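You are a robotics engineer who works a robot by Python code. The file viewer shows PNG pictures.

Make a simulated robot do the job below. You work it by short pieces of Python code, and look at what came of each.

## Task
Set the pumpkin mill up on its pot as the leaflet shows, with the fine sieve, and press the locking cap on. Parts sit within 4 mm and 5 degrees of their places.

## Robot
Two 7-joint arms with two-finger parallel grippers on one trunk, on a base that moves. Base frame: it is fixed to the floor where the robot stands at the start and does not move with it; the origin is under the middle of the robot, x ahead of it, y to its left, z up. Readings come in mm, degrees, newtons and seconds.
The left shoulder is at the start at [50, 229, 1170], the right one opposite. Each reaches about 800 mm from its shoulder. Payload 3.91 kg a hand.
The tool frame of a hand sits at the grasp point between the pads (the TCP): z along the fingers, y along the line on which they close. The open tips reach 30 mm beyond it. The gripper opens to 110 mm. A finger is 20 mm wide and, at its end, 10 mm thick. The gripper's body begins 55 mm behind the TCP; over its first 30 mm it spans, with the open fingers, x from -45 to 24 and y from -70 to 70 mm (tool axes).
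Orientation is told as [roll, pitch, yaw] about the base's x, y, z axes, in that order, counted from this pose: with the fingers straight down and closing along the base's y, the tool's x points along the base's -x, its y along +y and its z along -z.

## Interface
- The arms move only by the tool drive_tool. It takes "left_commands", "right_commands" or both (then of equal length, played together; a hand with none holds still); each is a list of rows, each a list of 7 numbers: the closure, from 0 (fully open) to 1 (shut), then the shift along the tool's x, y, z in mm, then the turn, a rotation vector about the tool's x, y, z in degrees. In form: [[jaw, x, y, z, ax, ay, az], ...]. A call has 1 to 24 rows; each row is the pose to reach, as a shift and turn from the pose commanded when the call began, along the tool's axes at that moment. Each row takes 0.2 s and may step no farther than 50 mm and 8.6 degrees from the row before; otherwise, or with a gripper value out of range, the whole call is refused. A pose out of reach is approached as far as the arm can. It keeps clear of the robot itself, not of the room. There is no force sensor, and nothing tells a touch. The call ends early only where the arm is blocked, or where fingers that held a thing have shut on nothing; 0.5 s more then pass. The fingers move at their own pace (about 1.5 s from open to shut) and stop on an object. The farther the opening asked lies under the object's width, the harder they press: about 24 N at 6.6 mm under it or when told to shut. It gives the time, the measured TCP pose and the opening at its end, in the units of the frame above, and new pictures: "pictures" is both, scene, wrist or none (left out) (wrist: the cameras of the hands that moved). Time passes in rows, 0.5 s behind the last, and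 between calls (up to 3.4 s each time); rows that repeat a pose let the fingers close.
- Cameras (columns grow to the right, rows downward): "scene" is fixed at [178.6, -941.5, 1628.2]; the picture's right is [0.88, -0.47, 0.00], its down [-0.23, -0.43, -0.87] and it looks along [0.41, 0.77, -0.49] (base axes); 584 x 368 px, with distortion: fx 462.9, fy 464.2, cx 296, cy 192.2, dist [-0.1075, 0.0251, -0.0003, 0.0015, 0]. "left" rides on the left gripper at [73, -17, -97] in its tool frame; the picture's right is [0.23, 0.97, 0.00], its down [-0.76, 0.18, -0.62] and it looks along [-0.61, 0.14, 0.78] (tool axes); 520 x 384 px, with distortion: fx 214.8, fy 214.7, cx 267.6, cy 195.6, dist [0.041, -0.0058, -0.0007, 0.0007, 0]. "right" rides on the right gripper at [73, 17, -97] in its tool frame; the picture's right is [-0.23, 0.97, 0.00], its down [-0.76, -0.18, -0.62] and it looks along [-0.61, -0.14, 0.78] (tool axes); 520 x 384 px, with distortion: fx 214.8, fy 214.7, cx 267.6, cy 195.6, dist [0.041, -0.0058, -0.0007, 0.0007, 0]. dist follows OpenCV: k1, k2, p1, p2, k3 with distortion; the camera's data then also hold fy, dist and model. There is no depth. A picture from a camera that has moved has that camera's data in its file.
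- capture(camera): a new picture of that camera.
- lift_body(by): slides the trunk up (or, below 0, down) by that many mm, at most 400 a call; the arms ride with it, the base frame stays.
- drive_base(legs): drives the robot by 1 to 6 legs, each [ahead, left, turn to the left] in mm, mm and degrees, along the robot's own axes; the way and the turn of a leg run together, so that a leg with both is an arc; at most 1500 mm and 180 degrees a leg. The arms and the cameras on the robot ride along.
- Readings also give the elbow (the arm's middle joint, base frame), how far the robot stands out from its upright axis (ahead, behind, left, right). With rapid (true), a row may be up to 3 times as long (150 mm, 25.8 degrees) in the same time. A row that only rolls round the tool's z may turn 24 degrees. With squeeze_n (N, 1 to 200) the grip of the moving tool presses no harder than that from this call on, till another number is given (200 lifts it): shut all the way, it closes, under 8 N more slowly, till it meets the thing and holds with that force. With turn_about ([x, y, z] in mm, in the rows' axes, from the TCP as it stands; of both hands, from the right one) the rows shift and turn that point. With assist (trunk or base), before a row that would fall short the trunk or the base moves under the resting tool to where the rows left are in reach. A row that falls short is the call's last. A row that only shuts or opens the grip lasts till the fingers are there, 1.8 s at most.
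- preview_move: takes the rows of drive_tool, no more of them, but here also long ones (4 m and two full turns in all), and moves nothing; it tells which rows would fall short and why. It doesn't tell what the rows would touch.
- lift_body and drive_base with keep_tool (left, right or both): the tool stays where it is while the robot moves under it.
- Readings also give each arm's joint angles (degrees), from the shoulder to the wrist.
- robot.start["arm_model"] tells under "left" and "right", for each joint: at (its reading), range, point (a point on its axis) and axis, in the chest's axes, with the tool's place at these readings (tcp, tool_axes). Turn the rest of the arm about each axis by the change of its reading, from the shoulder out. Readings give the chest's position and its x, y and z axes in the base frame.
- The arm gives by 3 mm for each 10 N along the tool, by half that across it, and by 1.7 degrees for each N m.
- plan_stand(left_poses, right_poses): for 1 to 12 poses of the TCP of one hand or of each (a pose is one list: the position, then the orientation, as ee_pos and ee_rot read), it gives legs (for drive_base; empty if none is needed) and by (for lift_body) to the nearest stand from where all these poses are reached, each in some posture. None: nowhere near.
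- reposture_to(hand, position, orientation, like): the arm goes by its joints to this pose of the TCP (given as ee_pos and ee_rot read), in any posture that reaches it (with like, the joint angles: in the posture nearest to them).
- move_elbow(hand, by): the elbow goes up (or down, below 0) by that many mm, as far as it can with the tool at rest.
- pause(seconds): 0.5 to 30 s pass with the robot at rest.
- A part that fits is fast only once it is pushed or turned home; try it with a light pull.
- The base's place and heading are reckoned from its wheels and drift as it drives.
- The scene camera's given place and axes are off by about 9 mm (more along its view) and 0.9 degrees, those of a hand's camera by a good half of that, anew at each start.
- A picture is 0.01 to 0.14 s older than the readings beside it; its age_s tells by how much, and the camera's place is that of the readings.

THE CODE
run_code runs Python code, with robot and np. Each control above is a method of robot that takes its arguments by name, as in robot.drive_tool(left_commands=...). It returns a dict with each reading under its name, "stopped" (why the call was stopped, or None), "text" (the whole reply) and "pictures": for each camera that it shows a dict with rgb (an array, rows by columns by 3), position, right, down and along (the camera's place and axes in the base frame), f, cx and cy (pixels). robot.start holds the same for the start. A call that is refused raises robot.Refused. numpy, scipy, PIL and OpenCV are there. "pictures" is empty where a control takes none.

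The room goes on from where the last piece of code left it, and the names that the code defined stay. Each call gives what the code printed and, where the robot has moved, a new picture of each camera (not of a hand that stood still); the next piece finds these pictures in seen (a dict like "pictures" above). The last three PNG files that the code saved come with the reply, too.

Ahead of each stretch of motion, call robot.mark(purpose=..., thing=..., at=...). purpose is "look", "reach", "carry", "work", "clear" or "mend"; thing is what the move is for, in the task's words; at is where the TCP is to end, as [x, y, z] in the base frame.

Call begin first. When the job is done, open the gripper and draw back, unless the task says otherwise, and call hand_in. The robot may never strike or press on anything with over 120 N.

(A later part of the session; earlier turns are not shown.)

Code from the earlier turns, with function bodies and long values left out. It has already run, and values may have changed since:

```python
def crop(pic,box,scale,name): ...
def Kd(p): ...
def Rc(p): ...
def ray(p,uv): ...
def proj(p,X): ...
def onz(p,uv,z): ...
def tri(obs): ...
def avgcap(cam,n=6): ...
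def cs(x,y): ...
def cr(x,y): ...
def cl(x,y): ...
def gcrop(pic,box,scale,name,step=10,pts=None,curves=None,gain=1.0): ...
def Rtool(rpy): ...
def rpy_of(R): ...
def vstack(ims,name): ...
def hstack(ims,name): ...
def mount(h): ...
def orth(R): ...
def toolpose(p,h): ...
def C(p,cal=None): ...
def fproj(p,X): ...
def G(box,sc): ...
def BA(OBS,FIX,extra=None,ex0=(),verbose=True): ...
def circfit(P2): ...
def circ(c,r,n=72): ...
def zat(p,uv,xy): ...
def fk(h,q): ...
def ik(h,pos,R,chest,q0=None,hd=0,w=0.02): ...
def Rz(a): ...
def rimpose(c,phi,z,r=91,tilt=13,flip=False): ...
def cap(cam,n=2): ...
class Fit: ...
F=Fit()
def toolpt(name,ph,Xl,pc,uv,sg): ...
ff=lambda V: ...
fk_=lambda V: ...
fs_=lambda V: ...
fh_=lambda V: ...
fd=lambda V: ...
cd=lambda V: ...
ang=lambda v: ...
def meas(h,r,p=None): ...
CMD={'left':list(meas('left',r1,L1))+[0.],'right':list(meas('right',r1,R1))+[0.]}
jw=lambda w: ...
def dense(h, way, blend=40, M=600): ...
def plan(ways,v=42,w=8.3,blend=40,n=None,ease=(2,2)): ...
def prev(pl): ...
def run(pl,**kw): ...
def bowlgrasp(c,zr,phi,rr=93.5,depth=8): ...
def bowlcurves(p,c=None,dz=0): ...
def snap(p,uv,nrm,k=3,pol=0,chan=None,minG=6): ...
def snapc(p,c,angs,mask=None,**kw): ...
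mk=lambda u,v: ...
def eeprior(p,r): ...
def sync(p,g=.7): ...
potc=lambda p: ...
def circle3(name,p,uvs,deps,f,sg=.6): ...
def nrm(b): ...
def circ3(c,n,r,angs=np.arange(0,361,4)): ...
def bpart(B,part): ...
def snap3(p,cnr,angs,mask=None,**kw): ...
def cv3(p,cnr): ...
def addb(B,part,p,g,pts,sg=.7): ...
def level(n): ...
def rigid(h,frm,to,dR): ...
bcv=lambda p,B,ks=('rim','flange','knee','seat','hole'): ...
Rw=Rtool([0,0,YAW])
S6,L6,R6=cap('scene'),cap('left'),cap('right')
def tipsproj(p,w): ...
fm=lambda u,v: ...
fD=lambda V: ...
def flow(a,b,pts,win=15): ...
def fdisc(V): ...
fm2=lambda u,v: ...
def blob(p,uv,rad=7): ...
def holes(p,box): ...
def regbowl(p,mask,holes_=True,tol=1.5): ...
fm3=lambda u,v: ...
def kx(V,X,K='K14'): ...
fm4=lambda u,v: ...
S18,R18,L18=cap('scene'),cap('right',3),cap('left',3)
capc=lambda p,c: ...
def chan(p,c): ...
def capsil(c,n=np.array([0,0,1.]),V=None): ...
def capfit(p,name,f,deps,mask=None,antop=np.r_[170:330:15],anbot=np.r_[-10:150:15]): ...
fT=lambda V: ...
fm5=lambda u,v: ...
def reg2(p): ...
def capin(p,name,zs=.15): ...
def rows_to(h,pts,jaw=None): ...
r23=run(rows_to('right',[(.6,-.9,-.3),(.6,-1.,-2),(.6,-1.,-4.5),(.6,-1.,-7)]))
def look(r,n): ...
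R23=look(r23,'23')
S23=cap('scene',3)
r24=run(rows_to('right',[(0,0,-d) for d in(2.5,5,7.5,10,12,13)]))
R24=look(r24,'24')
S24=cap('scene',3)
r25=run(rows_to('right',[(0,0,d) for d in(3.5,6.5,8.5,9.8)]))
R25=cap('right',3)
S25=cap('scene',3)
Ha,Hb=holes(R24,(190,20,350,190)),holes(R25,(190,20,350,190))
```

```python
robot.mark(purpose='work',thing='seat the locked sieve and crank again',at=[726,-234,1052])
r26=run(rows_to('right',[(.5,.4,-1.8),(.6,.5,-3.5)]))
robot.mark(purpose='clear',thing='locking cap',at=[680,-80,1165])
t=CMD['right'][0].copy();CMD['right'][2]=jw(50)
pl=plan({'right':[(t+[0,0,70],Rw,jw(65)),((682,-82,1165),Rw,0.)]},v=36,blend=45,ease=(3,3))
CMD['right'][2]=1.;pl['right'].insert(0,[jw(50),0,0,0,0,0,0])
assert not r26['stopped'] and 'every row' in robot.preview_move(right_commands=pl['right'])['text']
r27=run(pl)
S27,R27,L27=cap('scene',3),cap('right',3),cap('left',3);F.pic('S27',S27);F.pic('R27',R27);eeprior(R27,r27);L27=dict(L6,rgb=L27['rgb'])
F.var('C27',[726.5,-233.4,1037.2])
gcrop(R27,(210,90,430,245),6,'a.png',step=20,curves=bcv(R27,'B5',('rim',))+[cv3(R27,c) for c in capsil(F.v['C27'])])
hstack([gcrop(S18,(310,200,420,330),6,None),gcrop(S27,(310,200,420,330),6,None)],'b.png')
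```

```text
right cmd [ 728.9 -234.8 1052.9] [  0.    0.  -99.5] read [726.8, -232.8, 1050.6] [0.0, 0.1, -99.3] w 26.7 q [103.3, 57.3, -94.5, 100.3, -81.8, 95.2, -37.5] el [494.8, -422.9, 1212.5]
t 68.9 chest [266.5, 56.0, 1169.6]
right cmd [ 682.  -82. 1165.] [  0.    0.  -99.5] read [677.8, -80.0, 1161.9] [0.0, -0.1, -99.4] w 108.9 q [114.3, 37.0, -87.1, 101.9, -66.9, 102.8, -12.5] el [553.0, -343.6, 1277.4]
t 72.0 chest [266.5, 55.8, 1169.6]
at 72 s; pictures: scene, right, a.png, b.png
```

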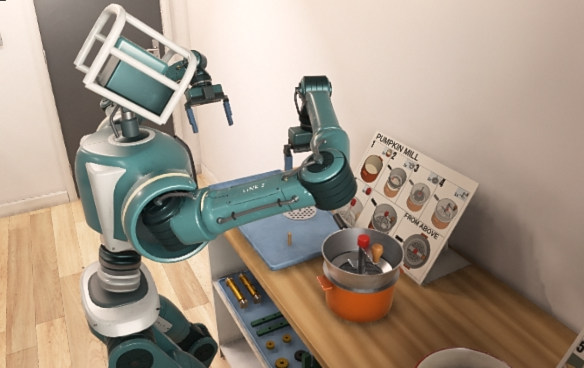

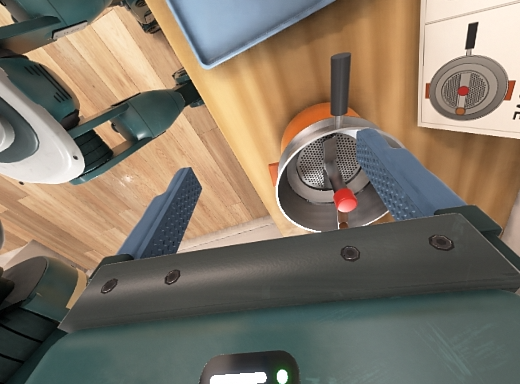

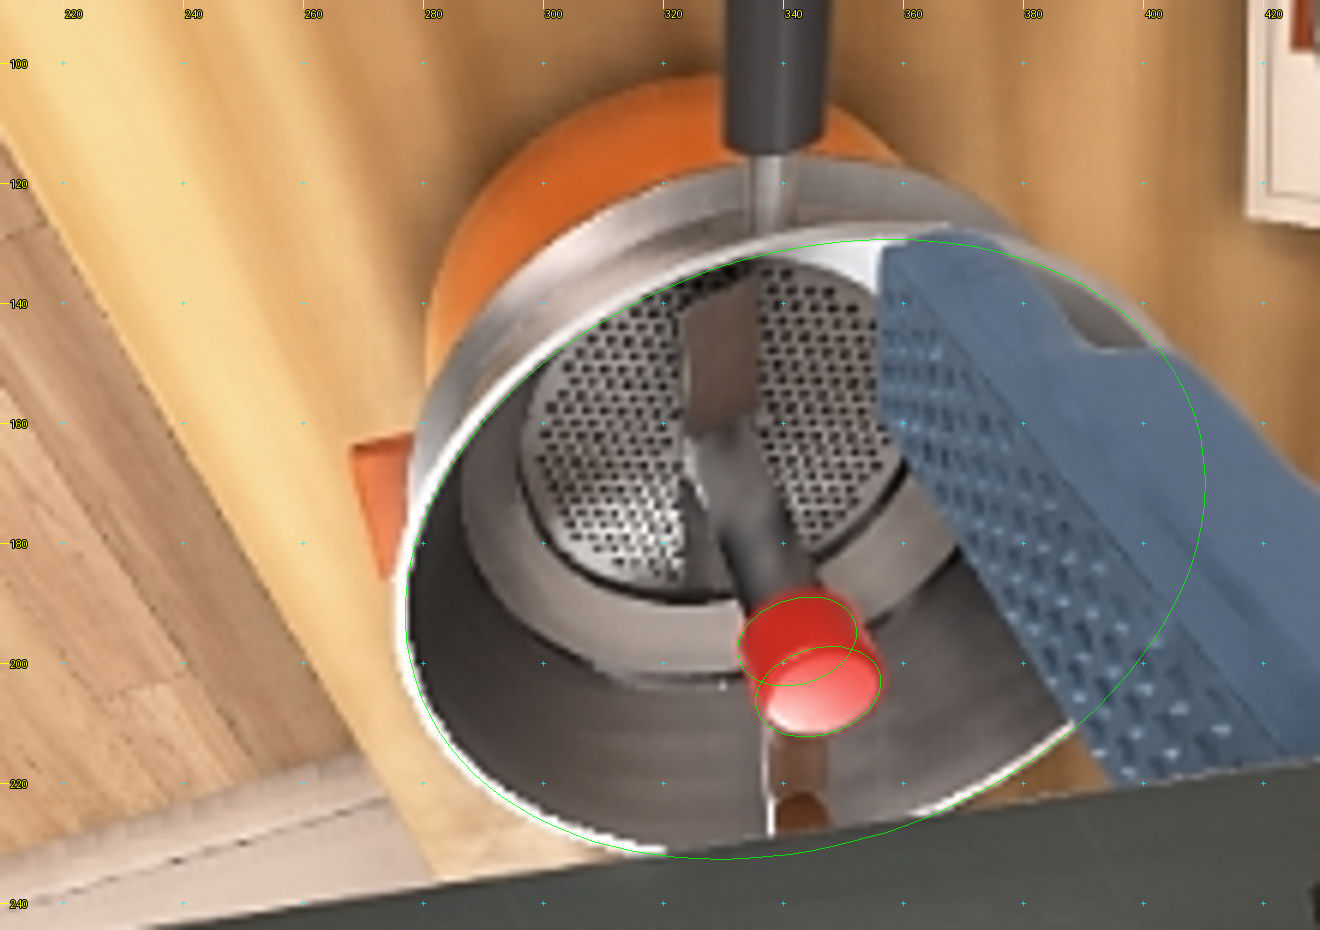

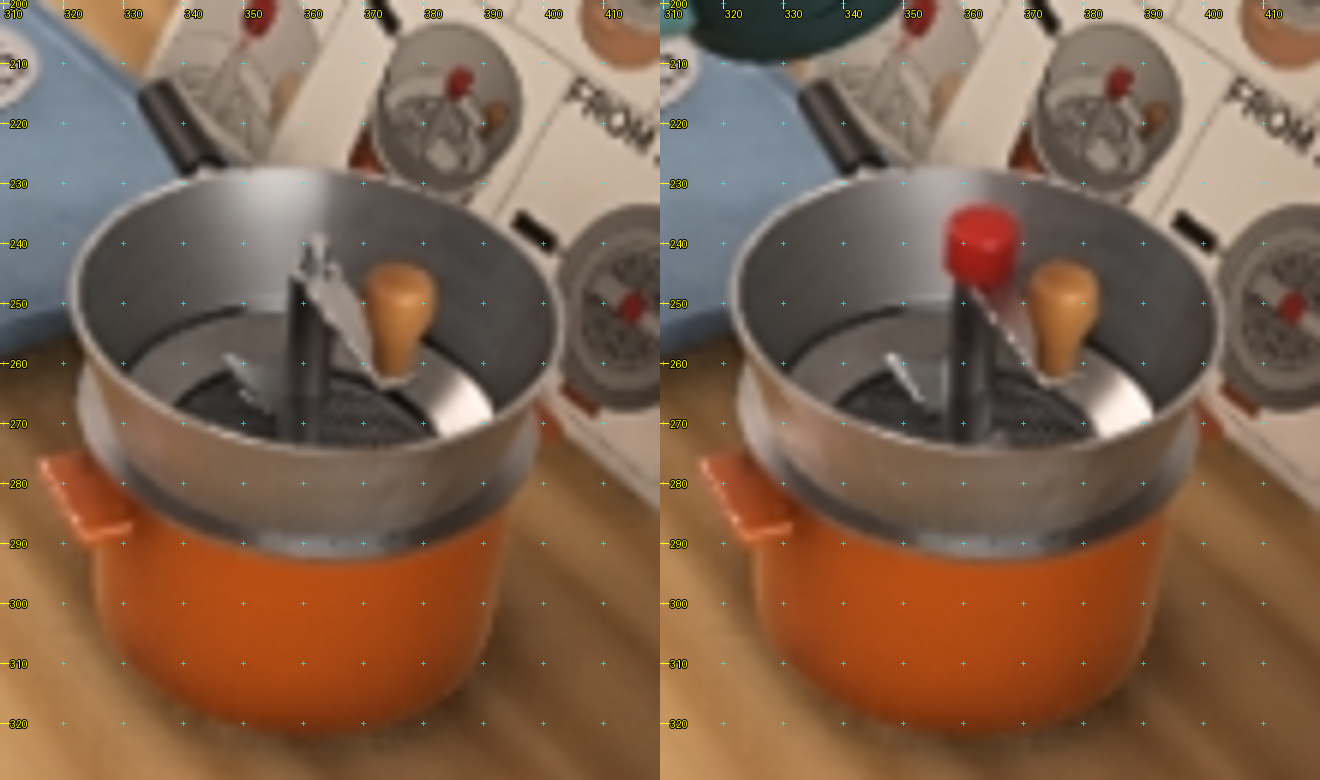

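```python
hstack([gcrop(S27,(265,215,315,265),12,None),gcrop(S18,(265,215,315,265),12,None)],'a.png')
hstack([gcrop(L27,(230,80,400,240),4,None,step=20),gcrop(L27,(258,130,298,170),16,None)],'b.png')
a27=G((210,90),6)
fm6=lambda u,v:not(u>352+max(v-160,0)*.6 and v>124) and v<243-(u-190)*.11
for part,an,kw in[('rimin',np.r_[0:360:10],dict(pol=1,k=3))]:
    d,f=bpart('B5',part);circle3('B5'+part,R27,snap3(R27,f(F.v),an,mask=fm6,**kw),d,f,.8)
F.pt('ph1',[(R27,a27(350,447))],.7)
capfit(R27,'cs27',lambda V:(V['C27'],),['C27']);capfit(S27,'cs27',lambda V:(V['C27'],),['C27'],antop=np.r_[-25:130:15],anbot=np.r_[155:310:15])
F.solve();F.show(['pot','B5','C27','TT'],thr=6)
q=F.cam(R27);b=F.v['B5']
print('handle az',[ang(onz(q,u,b[2]-10)[:2]-b[:2]) for u in((341,58),a27(776,100))],'pot lugs az',ang(F.v['ph3']-F.v['ph1']))
print('crank az',ang(onz(q,a27(802,815),1019)[:2]-F.v['C27'][:2]),'knob shift px',flow(S18,S27,[(378,246),(374,262)],7))
gcrop(R27,(410,0,520,140),8,'c.png',step=0)
```

```text
pot [ 727.11 -233.74  947.41   83.21] +- [0.43 0.35 0.73 0.21]
B5 [ 726.93 -233.21 1004.51   -0.03   -0.19] +- [0.24 0.27 0.51 0.09 0.12]
C27 [ 727.89 -233.01 1038.05] +- [0.46 0.53 0.66]
TT [ 725.57 -232.83 1018.5 ] +- [0.32 0.44 0.77]
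handle az [np.float64(78.13158955193745), np.float64(78.58524608890066)] pot lugs az -9.677916250969664
crank az -100.06568444875259 knob shift px [[ 0.49 -0.41]
 [ 0.4   0.08]]
at 72 s; pictures: a.png, b.png, c.png
```

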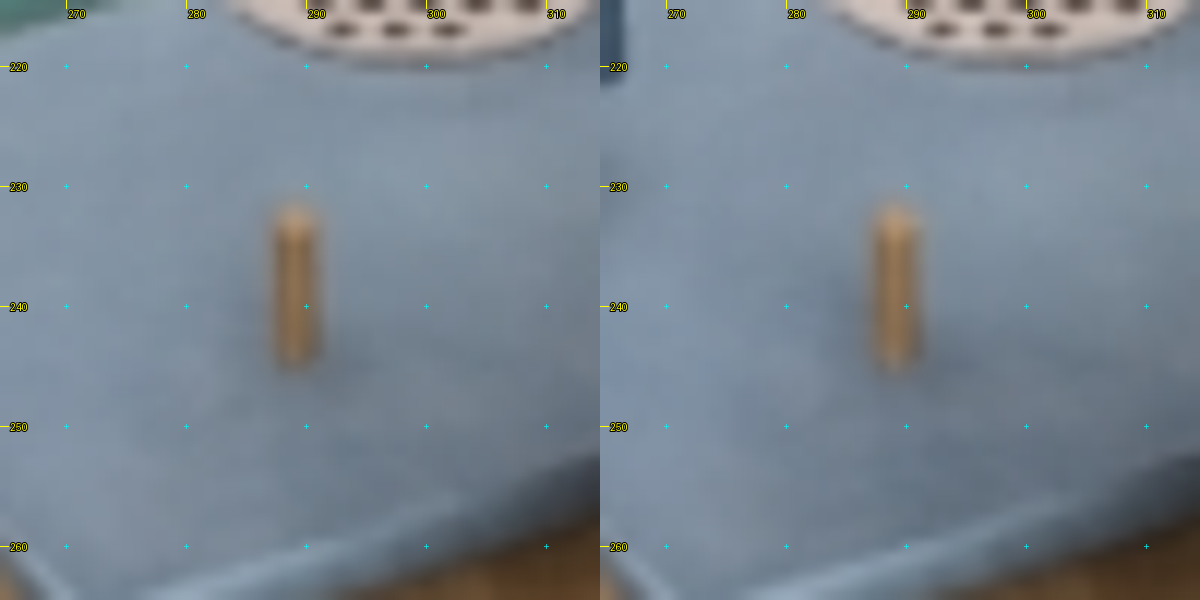

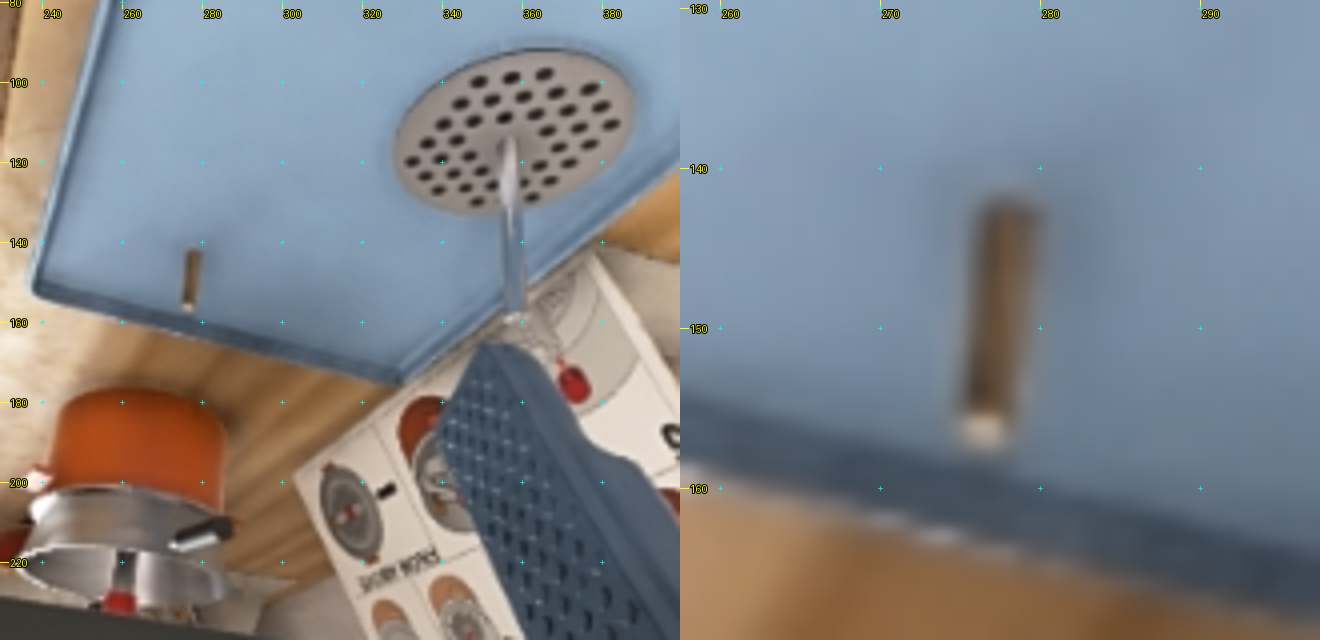

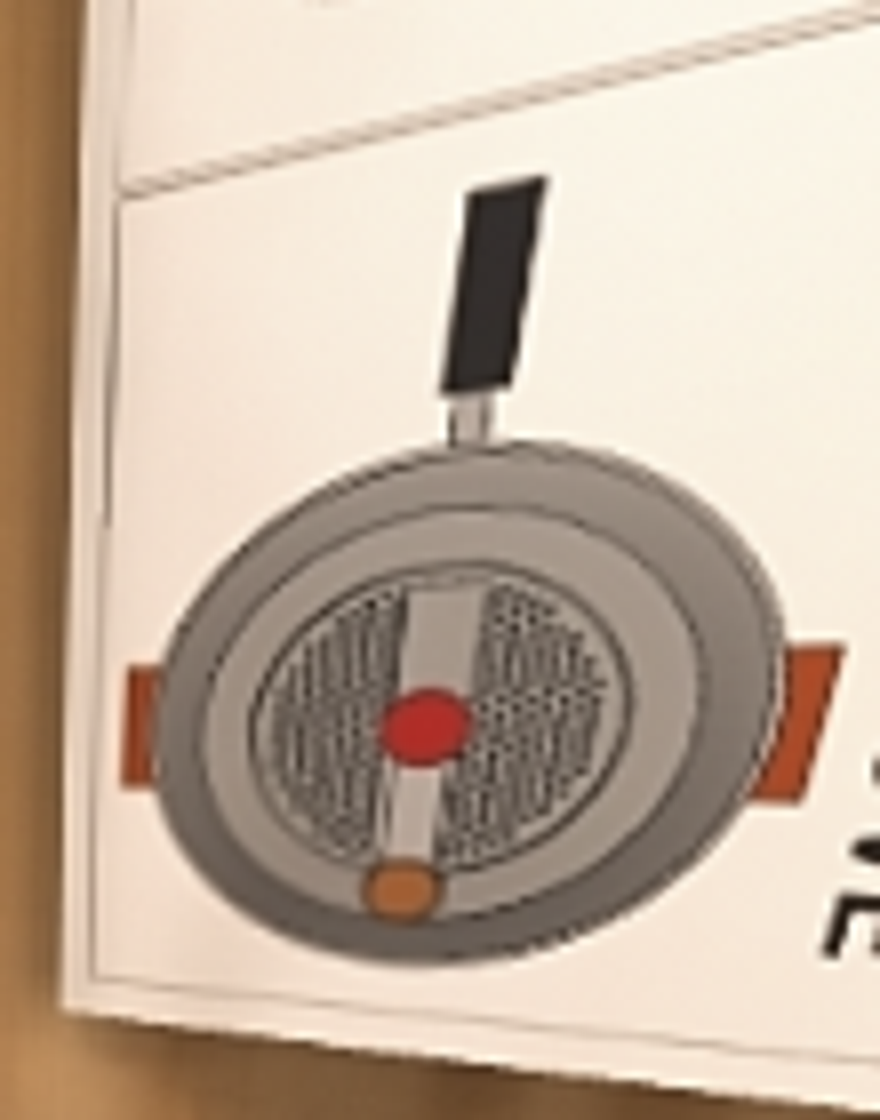

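Request:
hand_in()

```text
Handed in.
```

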